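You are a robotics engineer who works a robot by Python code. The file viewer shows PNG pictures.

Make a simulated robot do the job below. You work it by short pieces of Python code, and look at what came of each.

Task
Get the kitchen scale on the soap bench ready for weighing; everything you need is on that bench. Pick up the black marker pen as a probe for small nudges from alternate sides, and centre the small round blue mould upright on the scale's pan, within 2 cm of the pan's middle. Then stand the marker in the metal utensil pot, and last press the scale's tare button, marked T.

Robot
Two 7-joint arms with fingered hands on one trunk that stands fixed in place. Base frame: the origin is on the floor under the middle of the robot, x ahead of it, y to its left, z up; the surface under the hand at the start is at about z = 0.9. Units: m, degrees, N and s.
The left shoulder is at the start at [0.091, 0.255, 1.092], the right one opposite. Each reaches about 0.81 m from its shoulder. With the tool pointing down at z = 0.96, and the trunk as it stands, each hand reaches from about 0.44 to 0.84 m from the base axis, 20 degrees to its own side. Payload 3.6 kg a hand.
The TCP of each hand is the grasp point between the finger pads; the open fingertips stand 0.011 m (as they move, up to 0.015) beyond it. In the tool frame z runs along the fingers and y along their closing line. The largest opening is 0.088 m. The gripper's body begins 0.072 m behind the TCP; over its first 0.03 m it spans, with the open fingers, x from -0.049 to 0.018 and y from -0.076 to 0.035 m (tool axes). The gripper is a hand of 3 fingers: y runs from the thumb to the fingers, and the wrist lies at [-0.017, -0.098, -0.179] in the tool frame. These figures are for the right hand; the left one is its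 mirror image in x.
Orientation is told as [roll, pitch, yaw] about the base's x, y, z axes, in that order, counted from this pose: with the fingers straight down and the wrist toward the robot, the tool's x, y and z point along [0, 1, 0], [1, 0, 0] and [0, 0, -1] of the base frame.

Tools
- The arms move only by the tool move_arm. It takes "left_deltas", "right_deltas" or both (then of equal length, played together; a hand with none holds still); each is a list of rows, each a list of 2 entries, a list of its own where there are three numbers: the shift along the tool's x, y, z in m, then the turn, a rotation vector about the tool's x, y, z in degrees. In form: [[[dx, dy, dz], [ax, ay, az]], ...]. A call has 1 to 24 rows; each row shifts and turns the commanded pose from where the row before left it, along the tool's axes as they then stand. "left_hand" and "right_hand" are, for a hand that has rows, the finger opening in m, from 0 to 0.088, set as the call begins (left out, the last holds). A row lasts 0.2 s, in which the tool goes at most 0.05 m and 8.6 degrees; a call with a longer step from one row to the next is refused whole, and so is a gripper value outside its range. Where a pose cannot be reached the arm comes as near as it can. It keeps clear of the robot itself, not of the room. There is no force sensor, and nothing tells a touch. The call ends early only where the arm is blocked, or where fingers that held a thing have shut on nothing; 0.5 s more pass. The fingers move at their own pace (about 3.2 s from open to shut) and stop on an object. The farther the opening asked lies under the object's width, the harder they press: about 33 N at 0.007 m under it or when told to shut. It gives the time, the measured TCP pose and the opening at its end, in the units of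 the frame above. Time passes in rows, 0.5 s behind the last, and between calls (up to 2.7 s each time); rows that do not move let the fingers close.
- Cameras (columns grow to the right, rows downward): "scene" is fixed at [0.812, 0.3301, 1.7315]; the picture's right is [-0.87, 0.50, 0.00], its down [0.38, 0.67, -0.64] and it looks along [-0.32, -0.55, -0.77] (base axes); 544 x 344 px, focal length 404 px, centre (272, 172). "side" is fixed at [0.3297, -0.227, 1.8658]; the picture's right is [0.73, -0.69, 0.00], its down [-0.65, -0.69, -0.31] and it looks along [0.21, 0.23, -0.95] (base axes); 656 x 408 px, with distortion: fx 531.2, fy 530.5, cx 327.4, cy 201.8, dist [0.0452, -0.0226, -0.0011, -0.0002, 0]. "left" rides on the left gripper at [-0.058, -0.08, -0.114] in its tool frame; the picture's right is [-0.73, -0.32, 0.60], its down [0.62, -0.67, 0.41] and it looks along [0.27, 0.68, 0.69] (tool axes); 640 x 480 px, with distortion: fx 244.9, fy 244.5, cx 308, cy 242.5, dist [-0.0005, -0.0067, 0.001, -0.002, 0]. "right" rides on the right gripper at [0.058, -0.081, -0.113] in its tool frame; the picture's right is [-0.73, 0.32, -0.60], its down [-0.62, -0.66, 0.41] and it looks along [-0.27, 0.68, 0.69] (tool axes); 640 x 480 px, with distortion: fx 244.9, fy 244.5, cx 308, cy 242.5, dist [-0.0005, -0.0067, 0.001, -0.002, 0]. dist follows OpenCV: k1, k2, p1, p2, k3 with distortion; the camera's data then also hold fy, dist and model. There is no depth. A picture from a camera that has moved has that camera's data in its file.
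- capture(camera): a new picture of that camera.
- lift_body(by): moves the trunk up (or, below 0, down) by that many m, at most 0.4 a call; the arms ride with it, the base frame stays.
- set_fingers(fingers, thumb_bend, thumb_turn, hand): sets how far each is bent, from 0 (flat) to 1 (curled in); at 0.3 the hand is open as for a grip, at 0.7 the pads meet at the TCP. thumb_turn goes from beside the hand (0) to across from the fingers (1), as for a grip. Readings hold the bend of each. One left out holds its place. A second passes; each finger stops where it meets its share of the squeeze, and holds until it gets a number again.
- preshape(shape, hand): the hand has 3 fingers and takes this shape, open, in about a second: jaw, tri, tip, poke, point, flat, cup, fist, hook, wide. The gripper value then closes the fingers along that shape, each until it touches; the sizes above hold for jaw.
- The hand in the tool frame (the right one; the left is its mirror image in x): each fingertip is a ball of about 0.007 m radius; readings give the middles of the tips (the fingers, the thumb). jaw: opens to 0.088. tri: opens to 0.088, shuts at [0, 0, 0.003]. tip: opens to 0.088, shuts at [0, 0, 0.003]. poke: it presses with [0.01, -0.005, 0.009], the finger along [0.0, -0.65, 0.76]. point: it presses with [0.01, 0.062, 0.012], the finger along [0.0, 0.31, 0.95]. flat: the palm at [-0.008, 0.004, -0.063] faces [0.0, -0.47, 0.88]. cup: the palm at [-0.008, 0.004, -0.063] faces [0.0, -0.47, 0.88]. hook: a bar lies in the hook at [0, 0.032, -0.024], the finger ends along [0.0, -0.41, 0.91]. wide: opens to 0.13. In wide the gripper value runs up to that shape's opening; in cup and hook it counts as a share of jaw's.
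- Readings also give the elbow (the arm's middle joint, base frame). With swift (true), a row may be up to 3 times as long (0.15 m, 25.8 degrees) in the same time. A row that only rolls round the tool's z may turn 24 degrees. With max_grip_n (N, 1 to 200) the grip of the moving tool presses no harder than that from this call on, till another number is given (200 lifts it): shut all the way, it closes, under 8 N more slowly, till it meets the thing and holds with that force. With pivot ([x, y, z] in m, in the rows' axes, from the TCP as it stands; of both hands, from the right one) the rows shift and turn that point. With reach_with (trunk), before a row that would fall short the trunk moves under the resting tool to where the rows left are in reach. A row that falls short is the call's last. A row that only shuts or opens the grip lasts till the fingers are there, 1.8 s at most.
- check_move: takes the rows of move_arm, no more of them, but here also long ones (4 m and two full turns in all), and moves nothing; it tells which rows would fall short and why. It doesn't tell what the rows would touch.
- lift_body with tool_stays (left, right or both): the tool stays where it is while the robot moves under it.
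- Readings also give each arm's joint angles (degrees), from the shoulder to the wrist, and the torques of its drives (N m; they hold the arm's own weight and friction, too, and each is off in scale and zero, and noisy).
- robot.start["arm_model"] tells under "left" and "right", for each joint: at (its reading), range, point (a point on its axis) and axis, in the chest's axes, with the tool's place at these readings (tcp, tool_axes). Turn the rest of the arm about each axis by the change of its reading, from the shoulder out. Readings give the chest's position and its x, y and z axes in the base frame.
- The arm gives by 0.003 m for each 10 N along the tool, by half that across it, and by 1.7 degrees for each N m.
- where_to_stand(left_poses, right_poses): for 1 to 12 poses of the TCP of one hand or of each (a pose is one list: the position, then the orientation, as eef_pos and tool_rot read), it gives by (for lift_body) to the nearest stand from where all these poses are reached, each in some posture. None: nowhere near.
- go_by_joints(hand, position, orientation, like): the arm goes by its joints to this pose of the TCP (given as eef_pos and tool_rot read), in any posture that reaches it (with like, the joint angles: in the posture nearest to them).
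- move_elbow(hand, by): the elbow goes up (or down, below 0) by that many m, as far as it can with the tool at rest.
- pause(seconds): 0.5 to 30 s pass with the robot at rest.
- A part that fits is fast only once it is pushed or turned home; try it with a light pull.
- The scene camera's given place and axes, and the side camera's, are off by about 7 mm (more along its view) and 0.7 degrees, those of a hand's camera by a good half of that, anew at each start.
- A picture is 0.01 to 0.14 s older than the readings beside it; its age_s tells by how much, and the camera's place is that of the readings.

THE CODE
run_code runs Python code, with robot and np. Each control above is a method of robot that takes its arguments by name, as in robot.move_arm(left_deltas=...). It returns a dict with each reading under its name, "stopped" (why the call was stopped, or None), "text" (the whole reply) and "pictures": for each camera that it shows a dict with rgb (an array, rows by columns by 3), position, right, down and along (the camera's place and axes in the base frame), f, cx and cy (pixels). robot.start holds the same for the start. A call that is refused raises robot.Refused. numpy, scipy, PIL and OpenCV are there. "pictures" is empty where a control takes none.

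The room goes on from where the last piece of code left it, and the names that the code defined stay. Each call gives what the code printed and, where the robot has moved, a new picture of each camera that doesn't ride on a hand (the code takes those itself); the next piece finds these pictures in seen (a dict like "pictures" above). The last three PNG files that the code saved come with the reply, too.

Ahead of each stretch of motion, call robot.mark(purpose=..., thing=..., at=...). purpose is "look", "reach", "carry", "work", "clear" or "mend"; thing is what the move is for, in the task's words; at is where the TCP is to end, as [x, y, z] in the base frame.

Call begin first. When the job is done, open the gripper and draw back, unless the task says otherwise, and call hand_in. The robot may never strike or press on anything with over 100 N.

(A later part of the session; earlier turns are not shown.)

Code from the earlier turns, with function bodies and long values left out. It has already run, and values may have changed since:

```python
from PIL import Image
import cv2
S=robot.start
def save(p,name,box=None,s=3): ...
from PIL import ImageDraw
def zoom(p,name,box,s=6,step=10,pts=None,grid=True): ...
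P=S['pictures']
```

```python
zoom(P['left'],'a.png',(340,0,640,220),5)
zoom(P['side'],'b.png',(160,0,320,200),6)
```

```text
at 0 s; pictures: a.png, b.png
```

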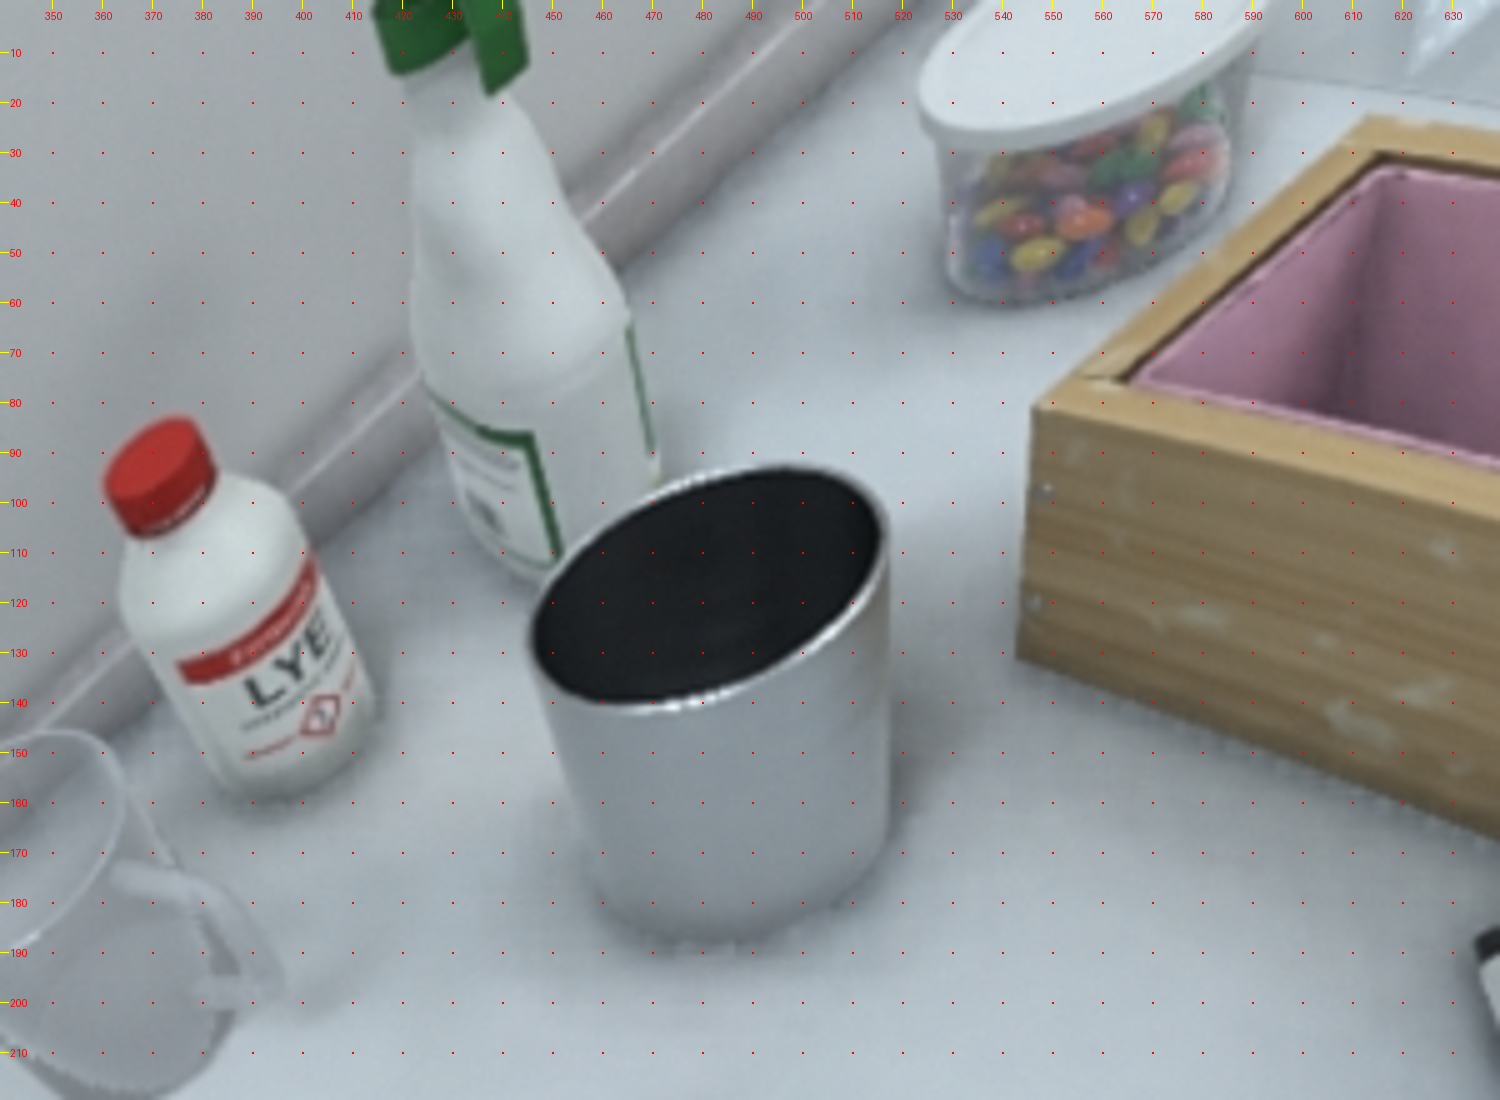

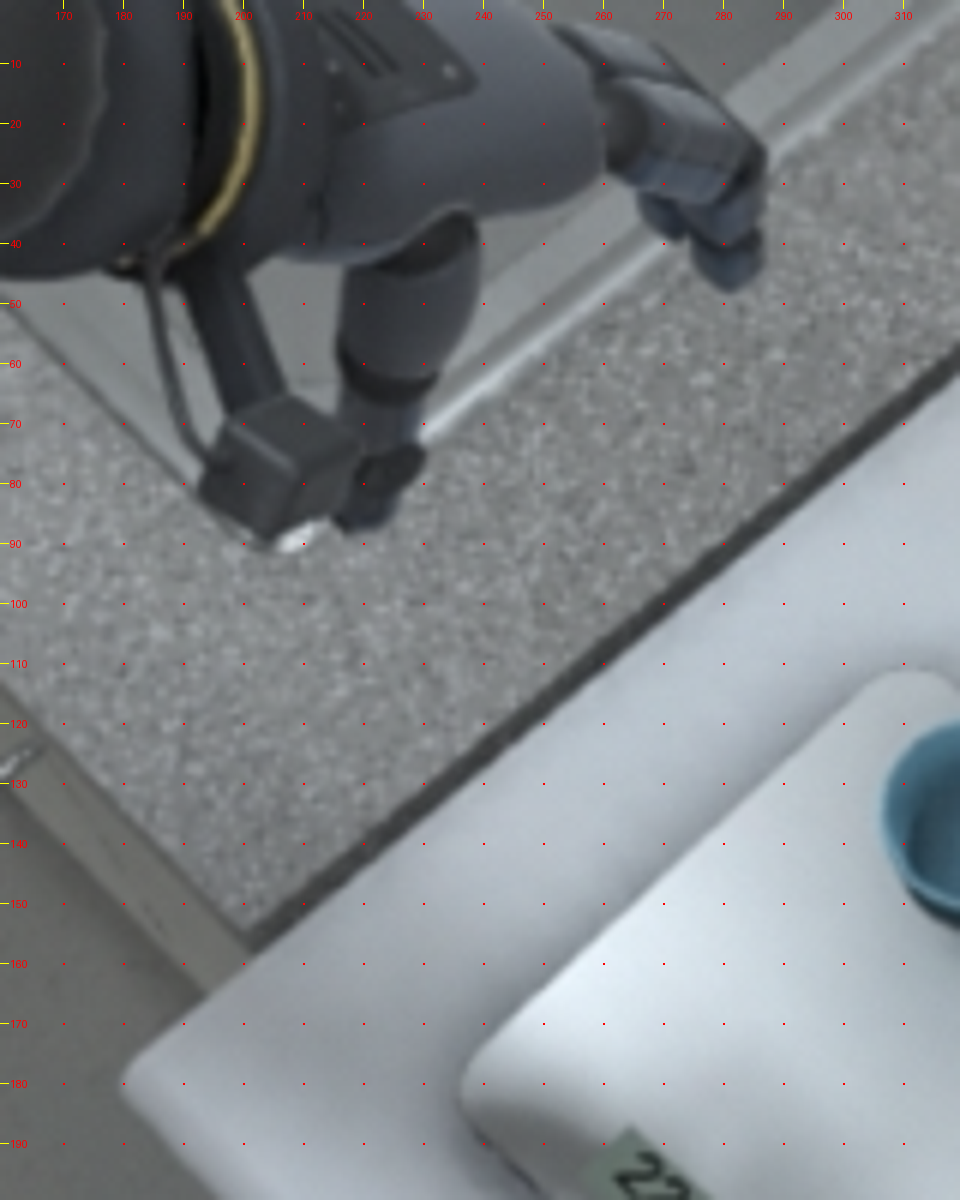

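```python
from scipy.spatial.transform import Rotation as Rot
from scipy.optimize import least_squares
np.set_printoptions(precision=4,suppress=True,linewidth=150)
R0=np.array([[0,1,0],[1,0,0],[0,0,-1.]]).T
def toR(rpy): return Rot.from_euler('xyz',rpy,degrees=True).as_matrix()@R0
def toRPY(R): return Rot.from_matrix(R@R0.T).as_euler('xyz',degrees=True)
CAL={k:np.zeros(6) for k in ['scene','side','left','right']}
def campose(p,c):
    R=np.array([p['right'],p['down'],p['along']]).T
    U,_,V=np.linalg.svd(R);R=U@V
    return np.array(p['position'])+R@c[:3], R@Rot.from_rotvec(c[3:]).as_matrix()
def KD(p): return np.array([[p['f'],0,p['cx']],[0,p.get('fy',p['f']),p['cy']],[0,0,1.]]), np.array(p.get('dist',np.zeros(5)),float)
def proj(p,name,X,c=None):
    t,R=campose(p,CAL[name] if c is None else c)
    Xc=(np.atleast_2d(X)-t)@R
    K,D=KD(p)
    x=Xc[:,0]/Xc[:,2];y=Xc[:,1]/Xc[:,2];r2=x*x+y*y
    k=1+D[0]*r2+D[1]*r2*r2
    xd=x*k+2*D[2]*x*y+D[3]*(r2+2*x*x); yd=y*k+D[2]*(r2+2*y*y)+2*D[3]*x*y
    return np.stack([K[0,0]*xd+K[0,2],K[1,1]*yd+K[1,2]],1)
def ray(p,name,uv,c=None):
    t,R=campose(p,CAL[name] if c is None else c);K,D=KD(p)
    n=cv2.undistortPoints(np.array(uv,float).reshape(-1,1,2),K,D).reshape(-1,2)
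    d=np.c_[n,np.ones(len(n))]@R.T
    return t,d/np.linalg.norm(d,axis=1,keepdims=True)
def onz(p,name,uv,z):
    t,d=ray(p,name,uv); return t+d*((z-t[2])/d[:,2:3])
def tri(obs):
    A=np.zeros((3,3));b=np.zeros(3)
    for p,n,uv in obs:
        t,d=ray(p,n,uv);M=np.eye(3)-np.outer(d[0],d[0]);A+=M;b+=M@t
    return np.linalg.solve(A,b)
OB={
'T':dict(side=(292.2,220.3),left=(564.0,341.8),right=(52.5,226.2)),
'dFR':dict(side=(286.7,207.3),left=(535.5,344.7),right=(42.7,211.3),scene=(332.2,261)),
'dNR':dict(side=(278.7,215.8),left=(554.3,362.7),right=(28.2,221.3)),
'dFL':dict(side=(264.3,187.2),left=(492.5,370.5),right=(1.5,186.7),scene=(349.8,282)),
'dNL':dict(side=(256.5,195.7),left=(509.2,389.7),scene=(357.7,276.5)),
'cap':dict(side=(334.8,271.7),right=(121.9,278.7),scene=(302.5,211)),
'tail':dict(side=(408.3,264.8),right=(203.4,262.8),scene=(247.5,204.7)),
'junc':dict(side=(361,269.7),right=(155.8,272.3),scene=(282.5,208.8)),
'mould':dict(side=(324.3,135.2),left=(424,273.7),right=(94.7,138.3),scene=(289,306.3)),
'pot':dict(side=(453.3,153.3),left=(481,116.7),right=(236.2,163.6),scene=(188.3,233.6)),
'bFL':dict(side=(489.3,199.2),right=(266.3,202.5),left=(545.7,80.5),scene=(177.3,203.6)),
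'bFR':dict(side=(539.3,241.5),scene=(158.5,172.5),left=(613.3,22.3)),
'iFL':dict(side=(489.8,209.2),right=(268.3,209),left=(563.5,76),scene=(180,197.6)),
'iFR':dict(side=(529,241.5),right=(296.3,231.2),left=(616,30),scene=(165.3,173.5)),
'bNR':dict(side=(421.5,374.3),right=(242.5,353.5),scene=(266,125.7)),
'bNL':dict(right=(184,320),scene=(288.3,150.7)),
'bNLb':dict(right=(169.8,330.3),scene=(287.3,177)),
'crumb':dict(side=(577.3,314.3),scene=(151.5,159)),
'crumb2':dict(right=(279,382.8),scene=(239.6,124.8)),
'lye':dict(side=(509.5,49.5),scene=(92,295.5),left=(369.5,91.2),right=(264.3,101)),
'diam':dict(side=(476.5,100),left=(403.5,142.5),right=(237.3,143.3)),
}
OBS=[(k,P[c],c,np.array(uv,float)) for k,v in OB.items() for c,uv in v.items()]
def tips(r,h):
    return np.array(r[h+'_eef_pos'])+np.array(r[h+'_fingertips'])@toR(r[h+'_tool_rot']).T
for c in P:
    for h in ['left','right']: print(c,h,proj(P[c],c,tips(S,h)).round(1).tolist())
KNOWN=[]
def BA():
    names=sorted(set(o[0] for o in OBS)); cams=list(CAL)
    X0=np.array([tri([(p,c,uv) for k,p,c,uv in OBS if k==n]) for n in names])
    def f(v):
        C={c:v[6*i:6*i+6] for i,c in enumerate(cams)}; X=dict(zip(names,v[24:].reshape(-1,3)))
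        r=[(proj(p,c,X[k],C[c])[0]-uv)/0.5 for k,p,c,uv in OBS]
        r+=[(proj(p,c,x,C[c])[0]-uv)/s for x,p,c,uv,s in KNOWN]
        for c in cams:
            s=1 if c in('scene','side') else 0.55
            r.append(C[c]/(s*np.array([.004,.004,.007,.007,.007,.007])))
        return np.concatenate(r)
    sol=least_squares(f,np.r_[np.concatenate([CAL[c] for c in cams]),X0.ravel()],loss='soft_l1',x_scale=0.001)
    for i,c in enumerate(cams): CAL[c]=sol.x[6*i:6*i+6]; print(c,CAL[c][:3],np.degrees(CAL[c][3:]))
    X=dict(zip(names,sol.x[24:].reshape(-1,3)))
    for n in names: print(n,X[n],[(c,(proj(p,c,X[n])[0]-uv).round(1).tolist()) for k,p,c,uv in OBS if k==n])
    return X
X=BA()
```

```text
scene left [[340.8, 243.7], [349.7, 254.2], [401.7, 217.1]]
scene right [[287.4, 53.0], [282.0, 48.0], [328.4, 34.7]]
right left [[38.4, -81.9], [23.6, -93.7], [-8.8, -18.5]]
right right [[318.6, 230.3], [337.2, 246.5], [273.2, 379.4]]
left left [[298.5, 229.7], [279.6, 246.4], [344.0, 378.6]]
left right [[45107.1, -27944.0], [32887.9, -20630.4], [-49.6, 370.4]]
side left [[283.6, 44.8], [273.7, 36.0], [222.1, 84.1]]
side right [[413.8, 295.8], [427.1, 308.9], [353.7, 369.8]]
scene [0.0078 0.0018 0.0061] [0.1092 0.1913 0.2962]
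side [ 0.0008 -0.0005  0.0004] [-0.0062  0.0999  0.1125]
left [-0.0006  0.001   0.0017] [-0.2754 -0.1265  0.0281]
right [0.006  0.0002 0.0006] [-0.0247  0.1653  0.1727]
T [0.4726 0.0149 0.9204] [('side', [-0.0, 0.1]), ('left', [-0.0, 0.0]), ('right', [0.0, -0.1])]
bFL [ 0.7286 -0.2103  1.0041] [('side', [-0.1, -0.0]), ('right', [-0.2, -0.4]), ('left', [0.5, -0.0]), ('scene', [-0.6, 0.4])]
bFR [ 0.7318 -0.3157  1.0048] [('side', [-0.0, -0.1]), ('scene', [-0.1, -0.4]), ('left', [-0.0, 0.2])]
bNL [ 0.4352 -0.2215  1.0032] [('right', [0.2, -0.0]), ('scene', [0.4, 0.1])]
bNLb [ 0.4365 -0.2209  0.9036] [('right', [-0.0, 0.0]), ('scene', [-0.0, -0.0])]
bNR [ 0.4384 -0.3255  1.0016] [('side', [0.0, -0.2]), ('right', [0.3, 0.2]), ('scene', [0.4, 0.2])]
cap [ 0.4642 -0.1075  0.9113] [('side', [-0.2, 0.1]), ('right', [-0.1, -0.1]), ('scene', [-0.4, -0.0])]
crumb [ 0.722  -0.4551  0.9082] [('side', [0.1, -0.0]), ('scene', [0.2, 0.1])]
crumb2 [ 0.4546 -0.4569  0.9047] [('right', [0.0, -0.0]), ('scene', [0.0, 0.0])]
dFL [0.48   0.0997 0.9203] [('side', [0.4, -0.6]), ('left', [0.4, 0.3]), ('right', [-0.0, -0.1]), ('scene', [-0.2, 0.3])]
dFR [0.4828 0.0405 0.9205] [('side', [0.2, -0.1]), ('left', [-0.1, 0.3]), ('right', [0.0, 0.1]), ('scene', [-0.2, -0.2])]
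dNL [0.4566 0.098  0.9187] [('side', [-0.4, -0.1]), ('left', [0.2, -0.3]), ('scene', [0.1, 0.2])]
dNR [0.46   0.0388 0.92  ] [('side', [-0.2, 0.2]), ('left', [-0.0, -0.2]), ('right', [-0.0, -0.0])]
diam [ 0.8937 -0.058   0.9415] [('side', [0.1, -0.0]), ('left', [0.2, 0.1]), ('right', [-0.1, -0.2])]
iFL [ 0.716  -0.2229  1.0039] [('side', [0.1, -0.0]), ('right', [-0.3, 0.1]), ('left', [-0.1, -0.1]), ('scene', [0.0, -0.0])]
iFR [ 0.7193 -0.3043  1.0047] [('side', [-0.0, 0.2]), ('right', [-0.1, -0.0]), ('left', [-0.1, -0.0]), ('scene', [-0.0, -0.2])]
junc [ 0.5021 -0.1379  0.9108] [('side', [0.3, -0.1]), ('right', [-0.7, 0.1]), ('scene', [-0.3, -0.2])]
lye [ 0.929  -0.0554  1.0694] [('side', [-0.2, 0.1]), ('scene', [0.1, 0.7]), ('left', [0.2, -0.3]), ('right', [0.4, -0.2])]
mould [0.6242 0.0889 0.9517] [('side', [-0.3, 0.1]), ('left', [-1.1, -0.1]), ('right', [0.3, 0.4]), ('scene', [0.2, -0.2])]
pot [ 0.7365 -0.1143  1.0268] [('side', [0.0, 0.1]), ('left', [-2.0, 0.2]), ('right', [0.9, 0.4]), ('scene', [0.6, -0.5])]
tail [ 0.57   -0.1908  0.9113] [('side', [0.1, 0.2]), ('right', [-0.3, -0.2]), ('scene', [-0.1, -0.1])]
at 0 s; pictures: none, as the robot has not moved
```

```python
def ortho(p,name,z,xr,yr,res=0.0005):
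    xs=np.arange(xr[1],xr[0],-res); ys=np.arange(yr[1],yr[0],-res)
    G=np.stack([np.repeat(xs,len(ys)),np.tile(ys,len(xs)),np.full(len(xs)*len(ys),z)],1)
    uv=proj(p,name,G).reshape(len(xs),len(ys),2).astype(np.float32)
    im=cv2.remap(p['rgb'],uv[...,0],uv[...,1],cv2.INTER_CUBIC)
    im=Image.fromarray(im);d=ImageDraw.Draw(im)
    for x in np.arange(np.ceil(xr[0]/.02)*.02,xr[1],.02):
        d.text((0,(xr[1]-x)/res-5),'%.2f'%x,fill=(255,0,0))
        for y in np.arange(np.ceil(yr[0]/.02)*.02,yr[1],.02):
            u=(yr[1]-y)/res;v=(xr[1]-x)/res; d.ellipse([u-1,v-1,u+1,v+1],fill=(255,0,0))
    for y in np.arange(np.ceil(yr[0]/.02)*.02,yr[1],.02): d.text(((yr[1]-y)/res-10,0),'%.2f'%y,fill=(255,0,0))
    return im
def tile(ims,name,cols=2):
    w=max(i.width for i in ims);h=max(i.height for i in ims);rows=(len(ims)+cols-1)//cols
    o=Image.new('RGB',(w*cols,h*rows))
    for i,m in enumerate(ims): o.paste(m,((i%cols)*w,(i//cols)*h))
    o.save(name)
tile([ortho(P[c],c,0.920,(0.42,0.70),(-0.05,0.19),0.0004) for c in ['scene','side','left','right']],'a.png')
ims=[]
for c,box,h in [('scene',(260,10,340,70),'right'),('scene',(320,200,400,270),'left'),('side',(205,20,295,95),'left'),('right',(270,200,360,270),'right'),('right',(225,330,315,400),'right'),('left',(250,200,340,270),'left')]:
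    zoom(P[c],'t.png',box,6,pts=proj(P[c],c,tips(S,h)));ims.append(Image.open('t.png').copy())
import os;os.remove('t.png')
tile(ims,'b.png',3)
```

```text
at 0 s; pictures: a.png, b.png
```

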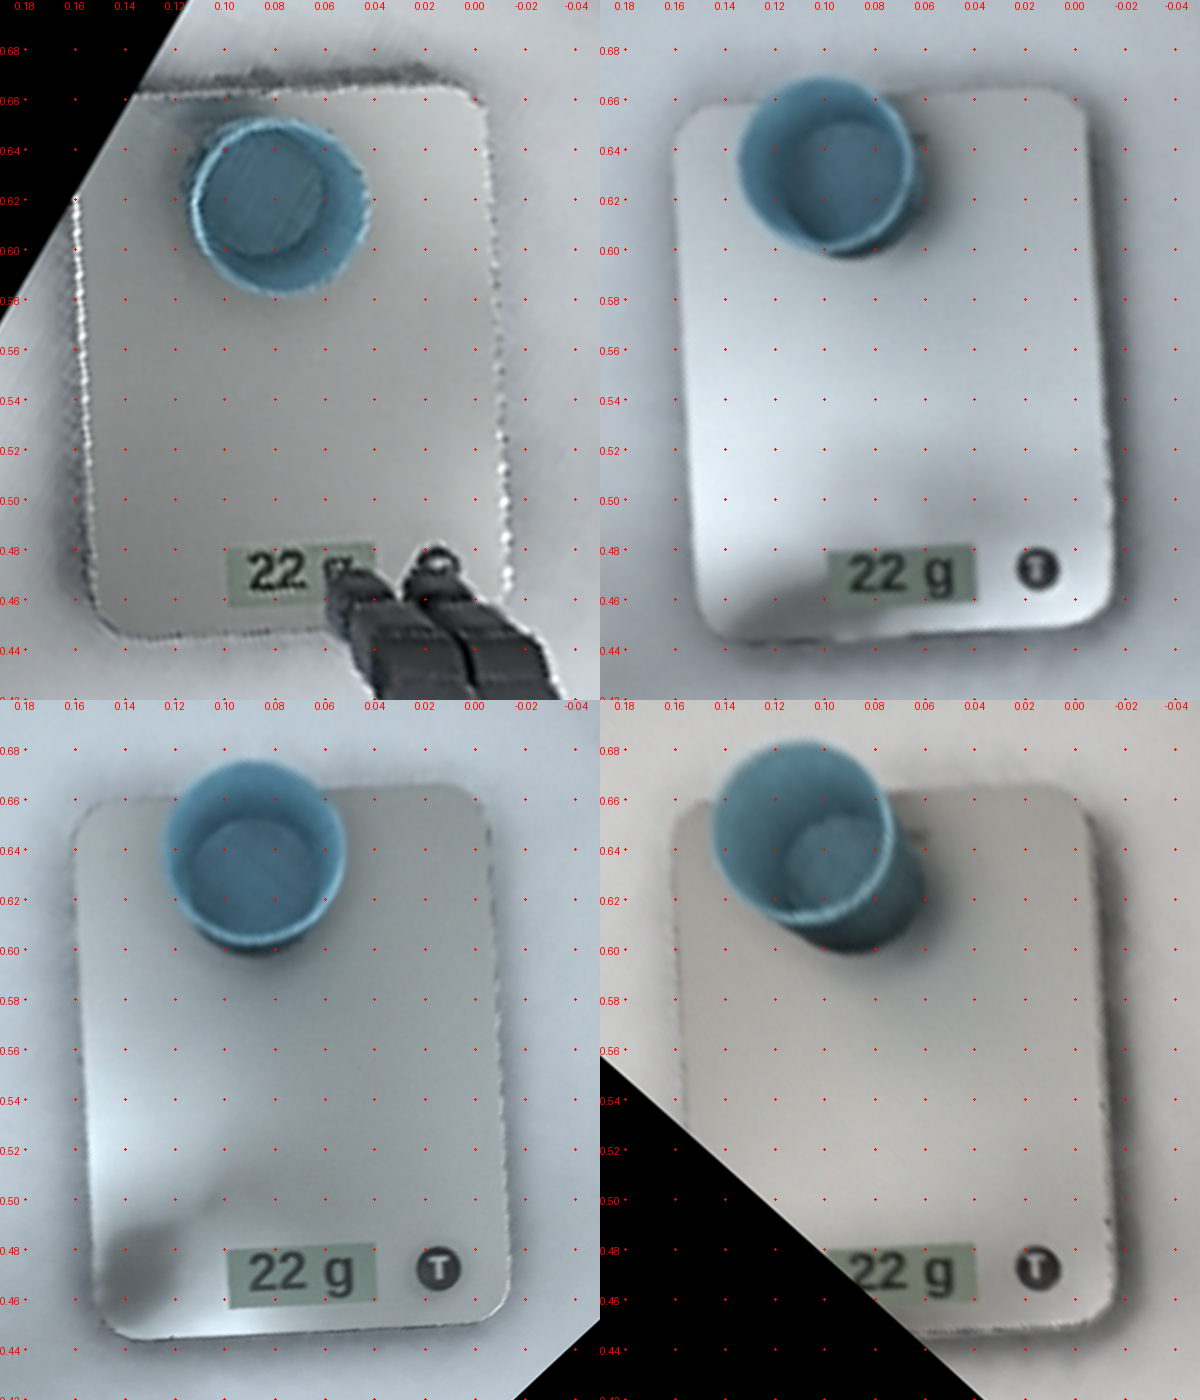

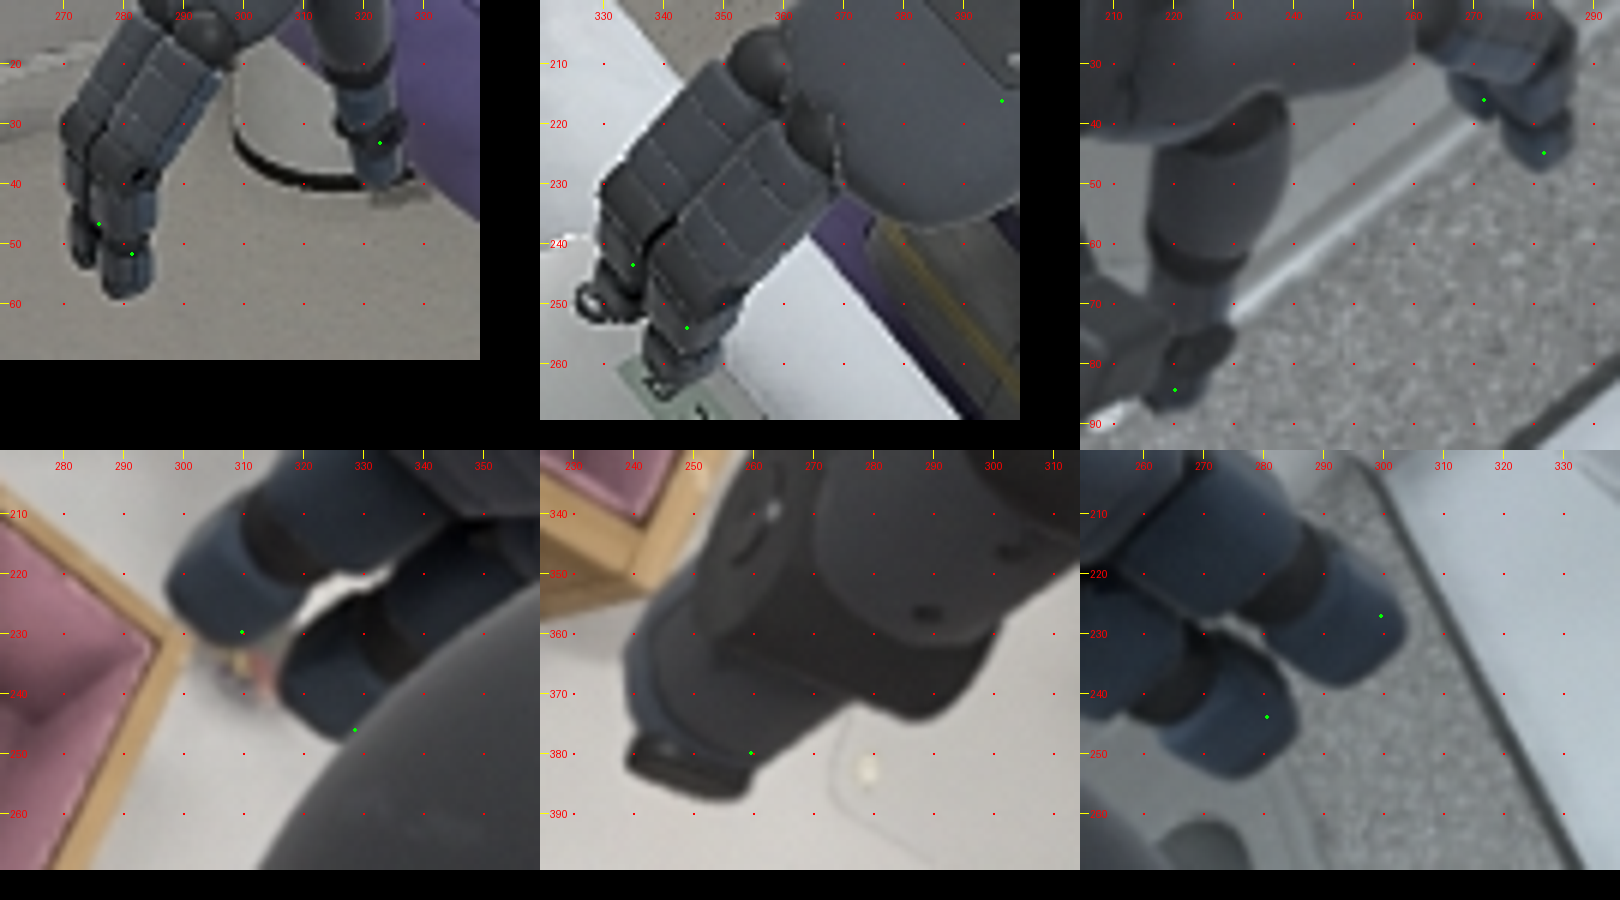

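```python
tl=tips(S,'left');tr=tips(S,'right')
KNOWN=[(tr[0],P['right'],'right',np.array((307.5,222.5)),2),(tr[1],P['right'],'right',np.array((326,239)),2),(tr[2],P['right'],'right',np.array((254,369)),4),
(tl[0],P['left'],'left',np.array((292.5,229.5)),2),(tl[1],P['left'],'left',np.array((274.5,244.5)),2),
(tr[0],P['scene'],'scene',np.array((280.4,54.7)),1),(tr[1],P['scene'],'scene',np.array((274.7,49.8)),1),(tr[2],P['scene'],'scene',np.array((322.5,36.5)),1),
(tl[1],P['scene'],'scene',np.array((341.8,258.3)),1.3),(tl[0],P['scene'],'scene',np.array((333,247.8)),1.3),
(tl[0],P['side'],'side',np.array((280.3,42.7)),1),(tl[1],P['side'],'side',np.array((271,34)),1),(tl[2],P['side'],'side',np.array((219.5,82.7)),1)]
X=BA()
for x,p,c,uv,s in KNOWN: print(c,(proj(p,c,x)[0]-uv).round(1))
tile([ortho(P[c],c,X['dFR'][2],(0.42,0.70),(-0.05,0.19),0.0004) for c in ['scene','side','left','right']],'a.png')
tile([ortho(P[c],c,X['mould'][2],(0.56,0.70),(0.02,0.16),0.0004) for c in ['scene','side','left','right']]+[ortho(P[c],c,X['pot'][2],(0.67,0.81),(-0.18,-0.04),0.0004) for c in ['scene','side','left','right']],'b.png',4)
tile([ortho(P[c],c,X['cap'][2],(0.38,0.64),(-0.28,-0.04),0.0005) for c in ['scene','side','right']],'c.png',3)
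```

```text
scene [ 0.0105 -0.002   0.0091] [0.2321 0.1195 0.3654]
side [ 0.0019 -0.0004 -0.0016] [-0.3034  0.0629  0.257 ]
left [ 0.0031  0.0005 -0.0019] [-0.2009  0.0162  0.0164]
right [ 0.0084  0.0045 -0.0011] [-0.0879  0.1768  0.1993]
T [0.469  0.0102 0.9222] [('side', [0.0, 0.2]), ('left', [-0.0, 0.0]), ('right', [0.0, -0.1])]
bFL [ 0.7242 -0.2149  1.0057] [('side', [-0.1, 0.0]), ('right', [-0.2, -0.4]), ('left', [0.4, -0.1]), ('scene', [-0.6, 0.4])]
bFR [ 0.7273 -0.3202  1.0066] [('side', [-0.0, -0.0]), ('scene', [-0.1, -0.3]), ('left', [-0.0, 0.1])]
bNL [ 0.4313 -0.2256  1.0056] [('right', [0.2, -0.0]), ('scene', [0.4, 0.1])]
bNLb [ 0.4325 -0.225   0.9063] [('right', [-0.0, 0.0]), ('scene', [-0.0, -0.0])]
bNR [ 0.4344 -0.3293  1.0042] [('side', [-0.1, -0.2]), ('right', [0.5, 0.2]), ('scene', [0.4, 0.3])]
cap [ 0.4603 -0.1119  0.9136] [('side', [-0.1, 0.2]), ('right', [-0.1, -0.1]), ('scene', [-0.4, -0.0])]
crumb [ 0.717  -0.4597  0.9104] [('side', [0.2, -0.1]), ('scene', [0.4, 0.1])]
crumb2 [ 0.4503 -0.4603  0.9077] [('right', [0.2, -0.0]), ('scene', [0.2, 0.1])]
dFL [0.4764 0.0948 0.9222] [('side', [0.4, -0.5]), ('left', [0.3, 0.4]), ('right', [-0.1, -0.1]), ('scene', [-0.5, 0.2])]
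dFR [0.4792 0.0358 0.9224] [('side', [0.3, -0.0]), ('left', [-0.1, 0.3]), ('right', [-0.0, -0.0]), ('scene', [-0.3, -0.2])]
dNL [0.4531 0.0932 0.921 ] [('side', [-0.4, -0.1]), ('left', [0.2, -0.2]), ('scene', [-0.1, 0.2])]
dNR [0.4565 0.0341 0.9218] [('side', [-0.2, 0.3]), ('left', [-0.0, -0.2]), ('right', [-0.1, -0.0])]
diam [ 0.8888 -0.0633  0.9431] [('side', [0.1, -0.2]), ('left', [0.3, 0.1]), ('right', [-0.1, -0.1])]
iFL [ 0.7116 -0.2274  1.0056] [('side', [0.0, 0.1]), ('right', [-0.2, 0.1]), ('left', [-0.1, -0.2]), ('scene', [0.0, 0.1])]
iFR [ 0.7148 -0.3087  1.0065] [('side', [-0.1, 0.2]), ('right', [0.0, -0.0]), ('left', [-0.2, -0.0]), ('scene', [0.0, -0.1])]
junc [ 0.4981 -0.1423  0.9131] [('side', [0.4, -0.1]), ('right', [-0.7, 0.1]), ('scene', [-0.3, -0.2])]
lye [ 0.9245 -0.0605  1.0704] [('side', [-0.2, 0.0]), ('scene', [0.1, 0.6]), ('left', [0.3, -0.3]), ('right', [0.4, -0.1])]
mould [0.6203 0.084  0.9534] [('side', [-0.5, 0.1]), ('left', [-1.2, -0.0]), ('right', [0.2, 0.4]), ('scene', [0.0, -0.3])]
pot [ 0.7324 -0.119   1.0282] [('side', [-0.0, 0.1]), ('left', [-2.1, 0.1]), ('right', [0.9, 0.3]), ('scene', [0.5, -0.4])]
tail [ 0.5658 -0.1953  0.9135] [('side', [0.1, 0.2]), ('right', [-0.2, -0.2]), ('scene', [-0.1, -0.0])]
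right [-1.1  1.4]
right [-0.7  1.2]
right [ 1.2 -0.6]
left [ 1.9 -1.1]
left [1.3 0.4]
scene [ 0.  -0.3]
scene [ 0.3 -0.5]
scene [-0.5 -0.8]
scene [ 1.3 -0. ]
scene [ 1.  -0.2]
side [ 0.6 -0.1]
side [ 0.  -0.2]
side [ 0.2 -0.5]
at 0 s; pictures: a.png, b.png, c.png
```

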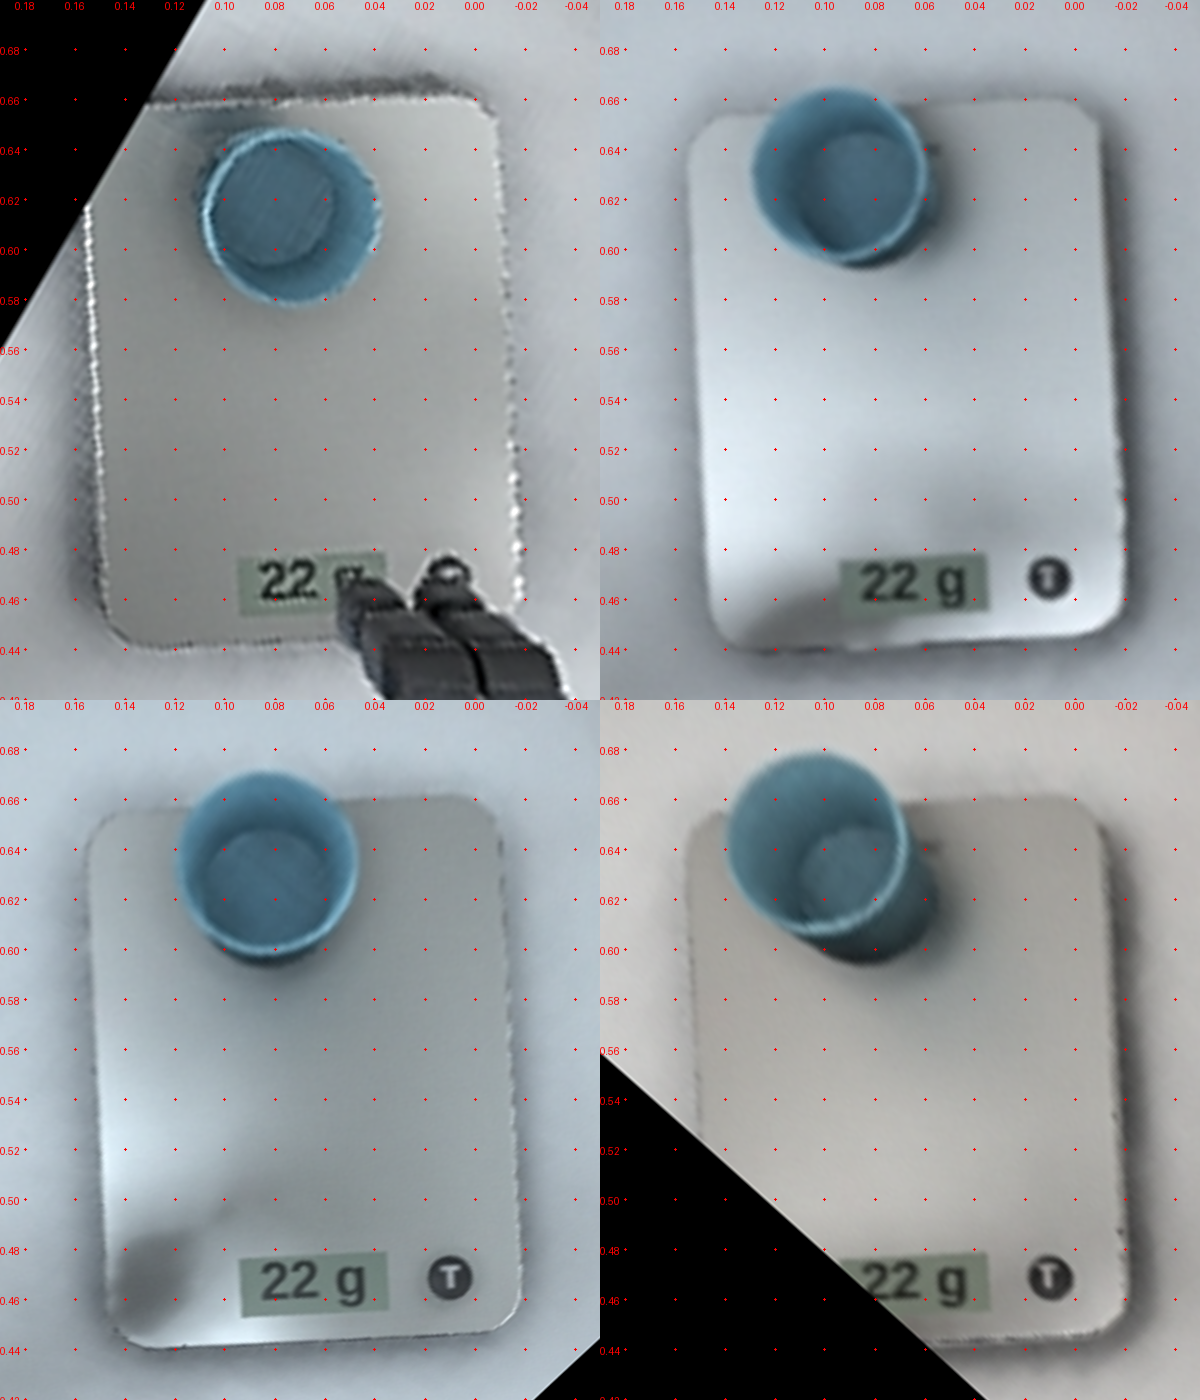

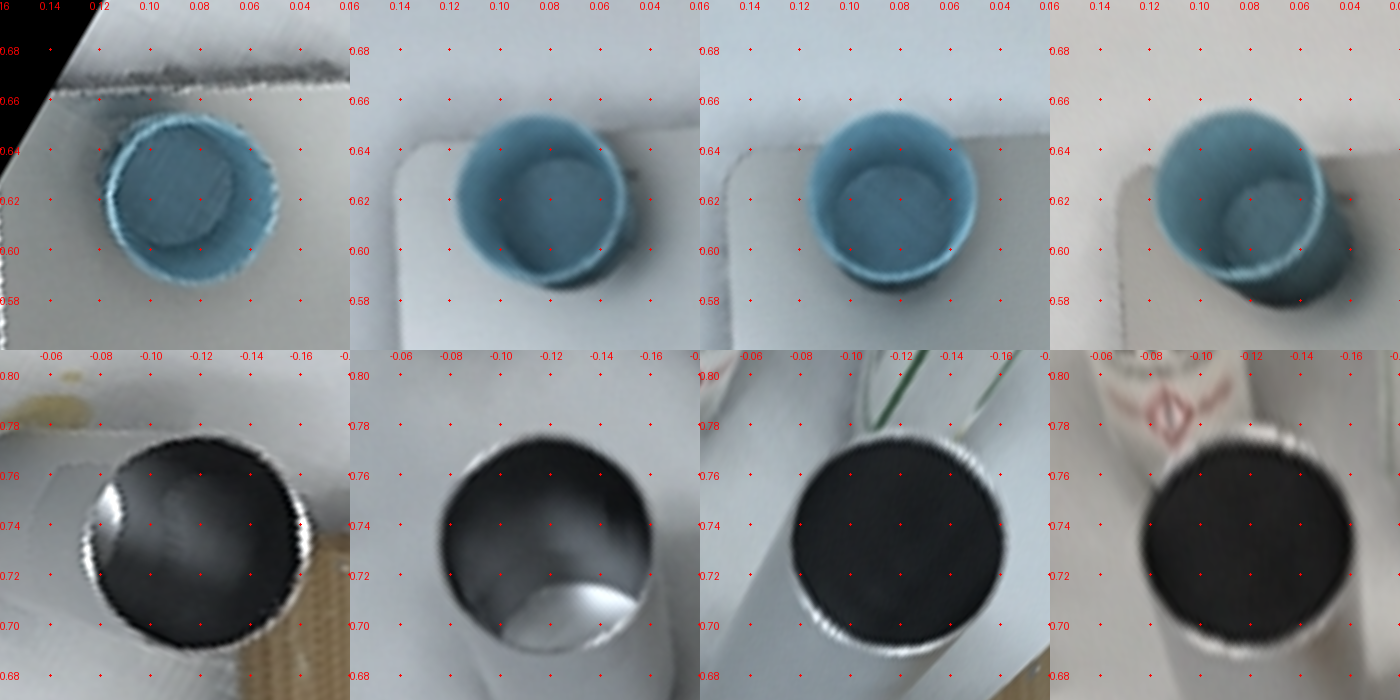

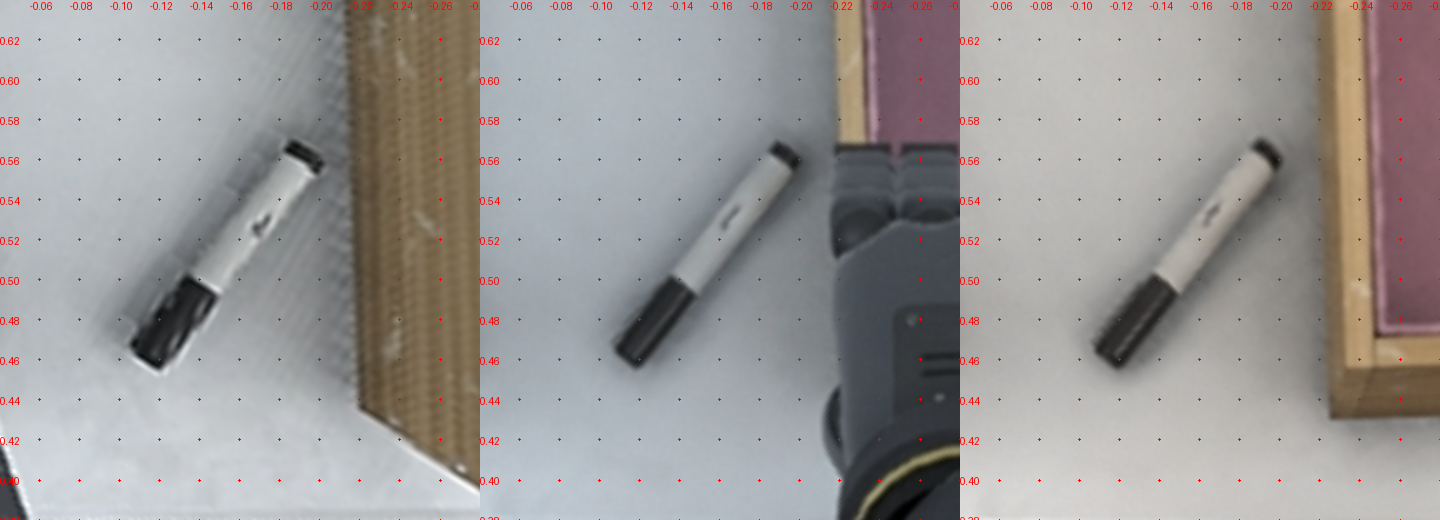

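```python
from scipy.spatial.transform import Slerp
from scipy.interpolate import CubicSpline, PchipInterpolator
def rv(v): return Rot.from_rotvec(v,degrees=True).as_matrix()
def rows_of(p,R,poses):
    rows=[]
    for q,Q in poses:
        rows.append([(R.T@(q-p)).tolist(),Rot.from_matrix(R.T@Q).as_rotvec(degrees=True).tolist()]);p,R=q,Q
    return rows
CMD=[np.array(S['right_eef_pos']),toR(S['right_tool_rot'])]
u=X['tail']-X['cap'];u[2]=0;L=np.linalg.norm(u);u/=L
psi=np.degrees(np.arctan2(u[1],u[0]))+90;A=20
def Rg(psi,a): return toR([0,0,psi])@rv([0,-a,0])
RG=Rg(psi,A);print(L,psi,RG,toRPY(RG))
m_tool=RG.T@u;print(m_tool)
G=X['cap']+u*0.02;G[2]=0.922
def Rn(psi,lean=(0,0)): # marker down, top leaning by lean degrees toward (+x,+y)
    return rv([-lean[1],lean[0],0])@Rg(psi,A-90)
print(Rn(0)@m_tool,Rn(0,(20,0))@m_tool)
seq=[(G+[0,0,.07],RG),(G,RG),(G+[0,0,.12],RG)]
for ps in [0,-20,-40]:
    R=Rn(ps,(22,5))
    s=seq+[(np.array([.66,.12,1.0])-R@m_tool*.115,R),(np.array([.65,.12,.93])-R@m_tool*.115,R),(np.array([.59,.02,.93])-R@m_tool*.115,R),(np.array([.733,-.119,1.18]),Rn(ps)),(np.array([.733,-.119,1.04]),Rn(ps))]
    r=robot.check_move(right_deltas=rows_of(*CMD,s));print(ps,r['text'])
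    print([ (q+Q@[-.017,-.098,-.179]).round(3).tolist() for q,Q in s])
print(r.keys())
print(onz(P['side'],'side',[(180,179),(340,357)],0.905))
```

```text
0.13442194669104798 51.680146010215836 [[-0.7372  0.6201  0.2683]
 [ 0.5827  0.7846 -0.2121]
 [-0.342   0.     -0.9397]] [-20.       0.      51.6801]
[-0.9397  0.      0.342 ]
[ 0. -0. -1.] [-0.342  -0.     -0.9397]
0 every row is in reach
right fingertips at the last pose, as now bent (base frame): [[0.784, -0.112, 1.051], [0.784, -0.118, 1.032], [0.682, -0.117, 1.042]]
[[0.38, -0.173, 1.166], [0.38, -0.173, 1.096], [0.38, -0.173, 1.216], [0.632, -0.038, 1.199], [0.622, -0.038, 1.129], [0.562, -0.138, 1.129], [0.635, -0.293, 1.225], [0.635, -0.293, 1.085]]
-20 every row is in reach
right fingertips at the last pose, as now bent (base frame): [[0.783, -0.129, 1.051], [0.78, -0.136, 1.032], [0.685, -0.1, 1.042]]
[[0.38, -0.173, 1.166], [0.38, -0.173, 1.096], [0.38, -0.173, 1.216], [0.582, 0.007, 1.216], [0.572, 0.007, 1.146], [0.512, -0.093, 1.146], [0.581, -0.249, 1.225], [0.581, -0.249, 1.085]]
-40 every row is in reach
right fingertips at the last pose, as now bent (base frame): [[0.776, -0.146, 1.051], [0.771, -0.151, 1.032], [0.694, -0.084, 1.042]]
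[[0.38, -0.173, 1.166], [0.38, -0.173, 1.096], [0.38, -0.173, 1.216], [0.548, 0.067, 1.224], [0.538, 0.067, 1.154], [0.478, -0.033, 1.154], [0.546, -0.189, 1.225], [0.546, -0.189, 1.085]]
dict_keys(['stopped', 'text', 'every row is in reach', 'right fingertips at the last pose, as now bent (base frame)', 'pictures'])
[[ 0.372   0.2247  0.905 ]
 [ 0.3648 -0.2243  0.905 ]]
at 0 s; pictures: scene, side
```

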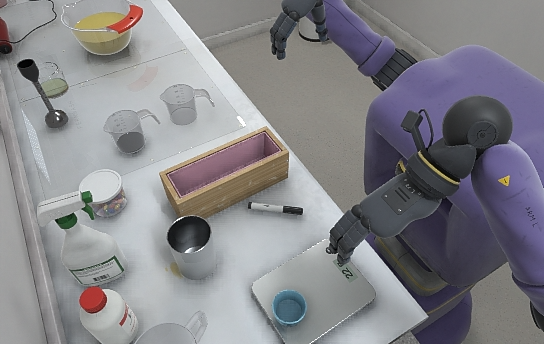

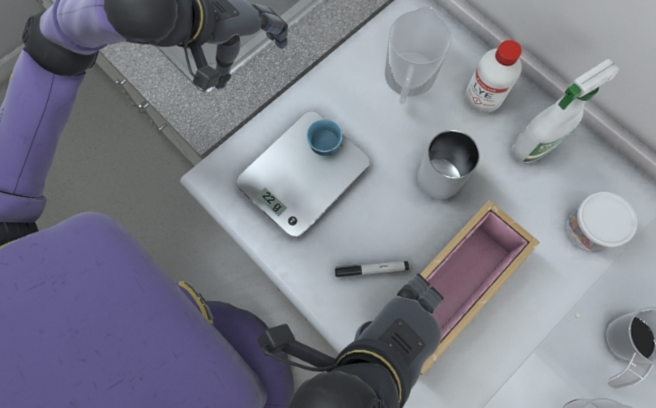

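```python
def path(wps,v=0.04,w=7.0,n=None,start=None,ease=True):
    p0,Rs=start or CMD
    ps=np.array([p0]+[q for q,_ in wps]);Rr=Rot.from_matrix([Rs]+[Q for _,Q in wps])
    seg=[max(np.linalg.norm(ps[i+1]-ps[i])/v,np.degrees((Rr[i].inv()*Rr[i+1]).magnitude())/w,1e-3) for i in range(len(wps))]
    t=np.r_[0,np.cumsum(seg)]
    N=n or int(np.ceil(t[-1]+(1.6 if ease else 0)))
    sp=np.ones(N)
    if ease and N>=4: sp[0]=.45;sp[-1]=.35;sp[-2]=.75;sp[1]=min(sp[1],.85)
    s=np.minimum(np.cumsum(sp)/sp.sum()*t[-1],t[-1])
    return list(zip(PchipInterpolator(t,ps)(s),Slerp(t,Rr)(s).as_matrix()))
def report(r):
    print('stopped',r['stopped'],'t',r['clock'])
    for k in ['right_eef_pos','right_tool_rot','right_width','right_fingertips','right_joint angles','right_joint torques','right_elbow','left_eef_pos']: print(k,r.get(k))
    print('cmd',CMD[0],toRPY(CMD[1]))
def play(poses,**kw):
    global last
    last=r=robot.move_arm(right_deltas=rows_of(*CMD,poses),**kw)
    CMD[0],CMD[1]=poses[-1]
    report(r);return r
pre=G+[0,0,.055]
poses=path([(G+[-.005,-.005,.13],RG),(pre,RG)])
robot.mark(purpose='reach',thing='black marker pen',at=G.tolist())
r=play(poses,right_hand=0.05)
print(r['text'])
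P1={c:robot.capture(camera=c)['pictures'][c] for c in ['right','left','scene','side']};S1=r
save(P1['right'],'a.png',None,2);save(P1['left'],'b.png',None,2)
```

```text
stopped None t 3.5
right_eef_pos [0.4766, -0.1239, 0.9792]
right_tool_rot [-19.9, -0.1, 51.8]
right_width 0.0485
right_fingertips [[0.0098, 0.0325, 0.0023], [-0.0099, 0.0323, 0.0037], [0.0007, -0.0335, 0.0021]]
right_joint angles [112.4, 45.5, -88.9, 131.1, 65.7, -71.1, 33.0]
right_joint torques [11.41, -0.41, 5.73, -0.7, -0.28, 0.19, 0.11]
right_elbow [0.3263, -0.4579, 1.1402]
left_eef_pos [0.5354, 0.1432, 1.2322]
cmd [ 0.476  -0.1243  0.977 ] [-20.       0.      51.6801]
clock: 3.5
left_eef_pos: [0.5354, 0.1432, 1.2322]
left_tool_rot: [0.0, 0.1, 0.0]
left_width: 0.0875
left_shape: jaw
left_bend: [0.3, 0.3, 0.97]
left_fingertips: [[-0.01, 0.0514, 0.003], [0.0097, 0.0507, 0.0024], [-0.0003, -0.0511, 0.0005]]
left_joint angles: [122.2, 23.6, -55.9, 86.2, 72.1, -115.6, 54.1]
left_joint torques: [13.43, -1.32, 4.64, -0.72, -0.28, 0.25, 0.04]
left_elbow: [0.3612, 0.3606, 1.2121]
right_eef_pos: [0.4766, -0.1239, 0.9792]
right_tool_rot: [-19.9, -0.1, 51.8]
right_width: 0.0485
right_shape: jaw
right_bend: [0.48, 0.49, 1.0]
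right_fingertips: [[0.0098, 0.0325, 0.0023], [-0.0099, 0.0323, 0.0037], [0.0007, -0.0335, 0.0021]]
right_joint angles: [112.4, 45.5, -88.9, 131.1, 65.7, -71.1, 33.0]
right_joint torques: [11.41, -0.41, 5.73, -0.7, -0.28, 0.19, 0.11]
right_elbow: [0.3263, -0.4579, 1.1402]
right joints allow a turn about the tool's z of: [150.0, -210.0]
trunk travel left (down, up): [-0.237, 0.52]
chest position: [0.0762, 0.0002, 1.0953]
chest axes: [[0.9818, 0.0, -0.1901], [0.0, 1.0, 0.0002], [0.1901, -0.0002, 0.9818]]
at 4 s; pictures: scene, side, a.png, b.png
```

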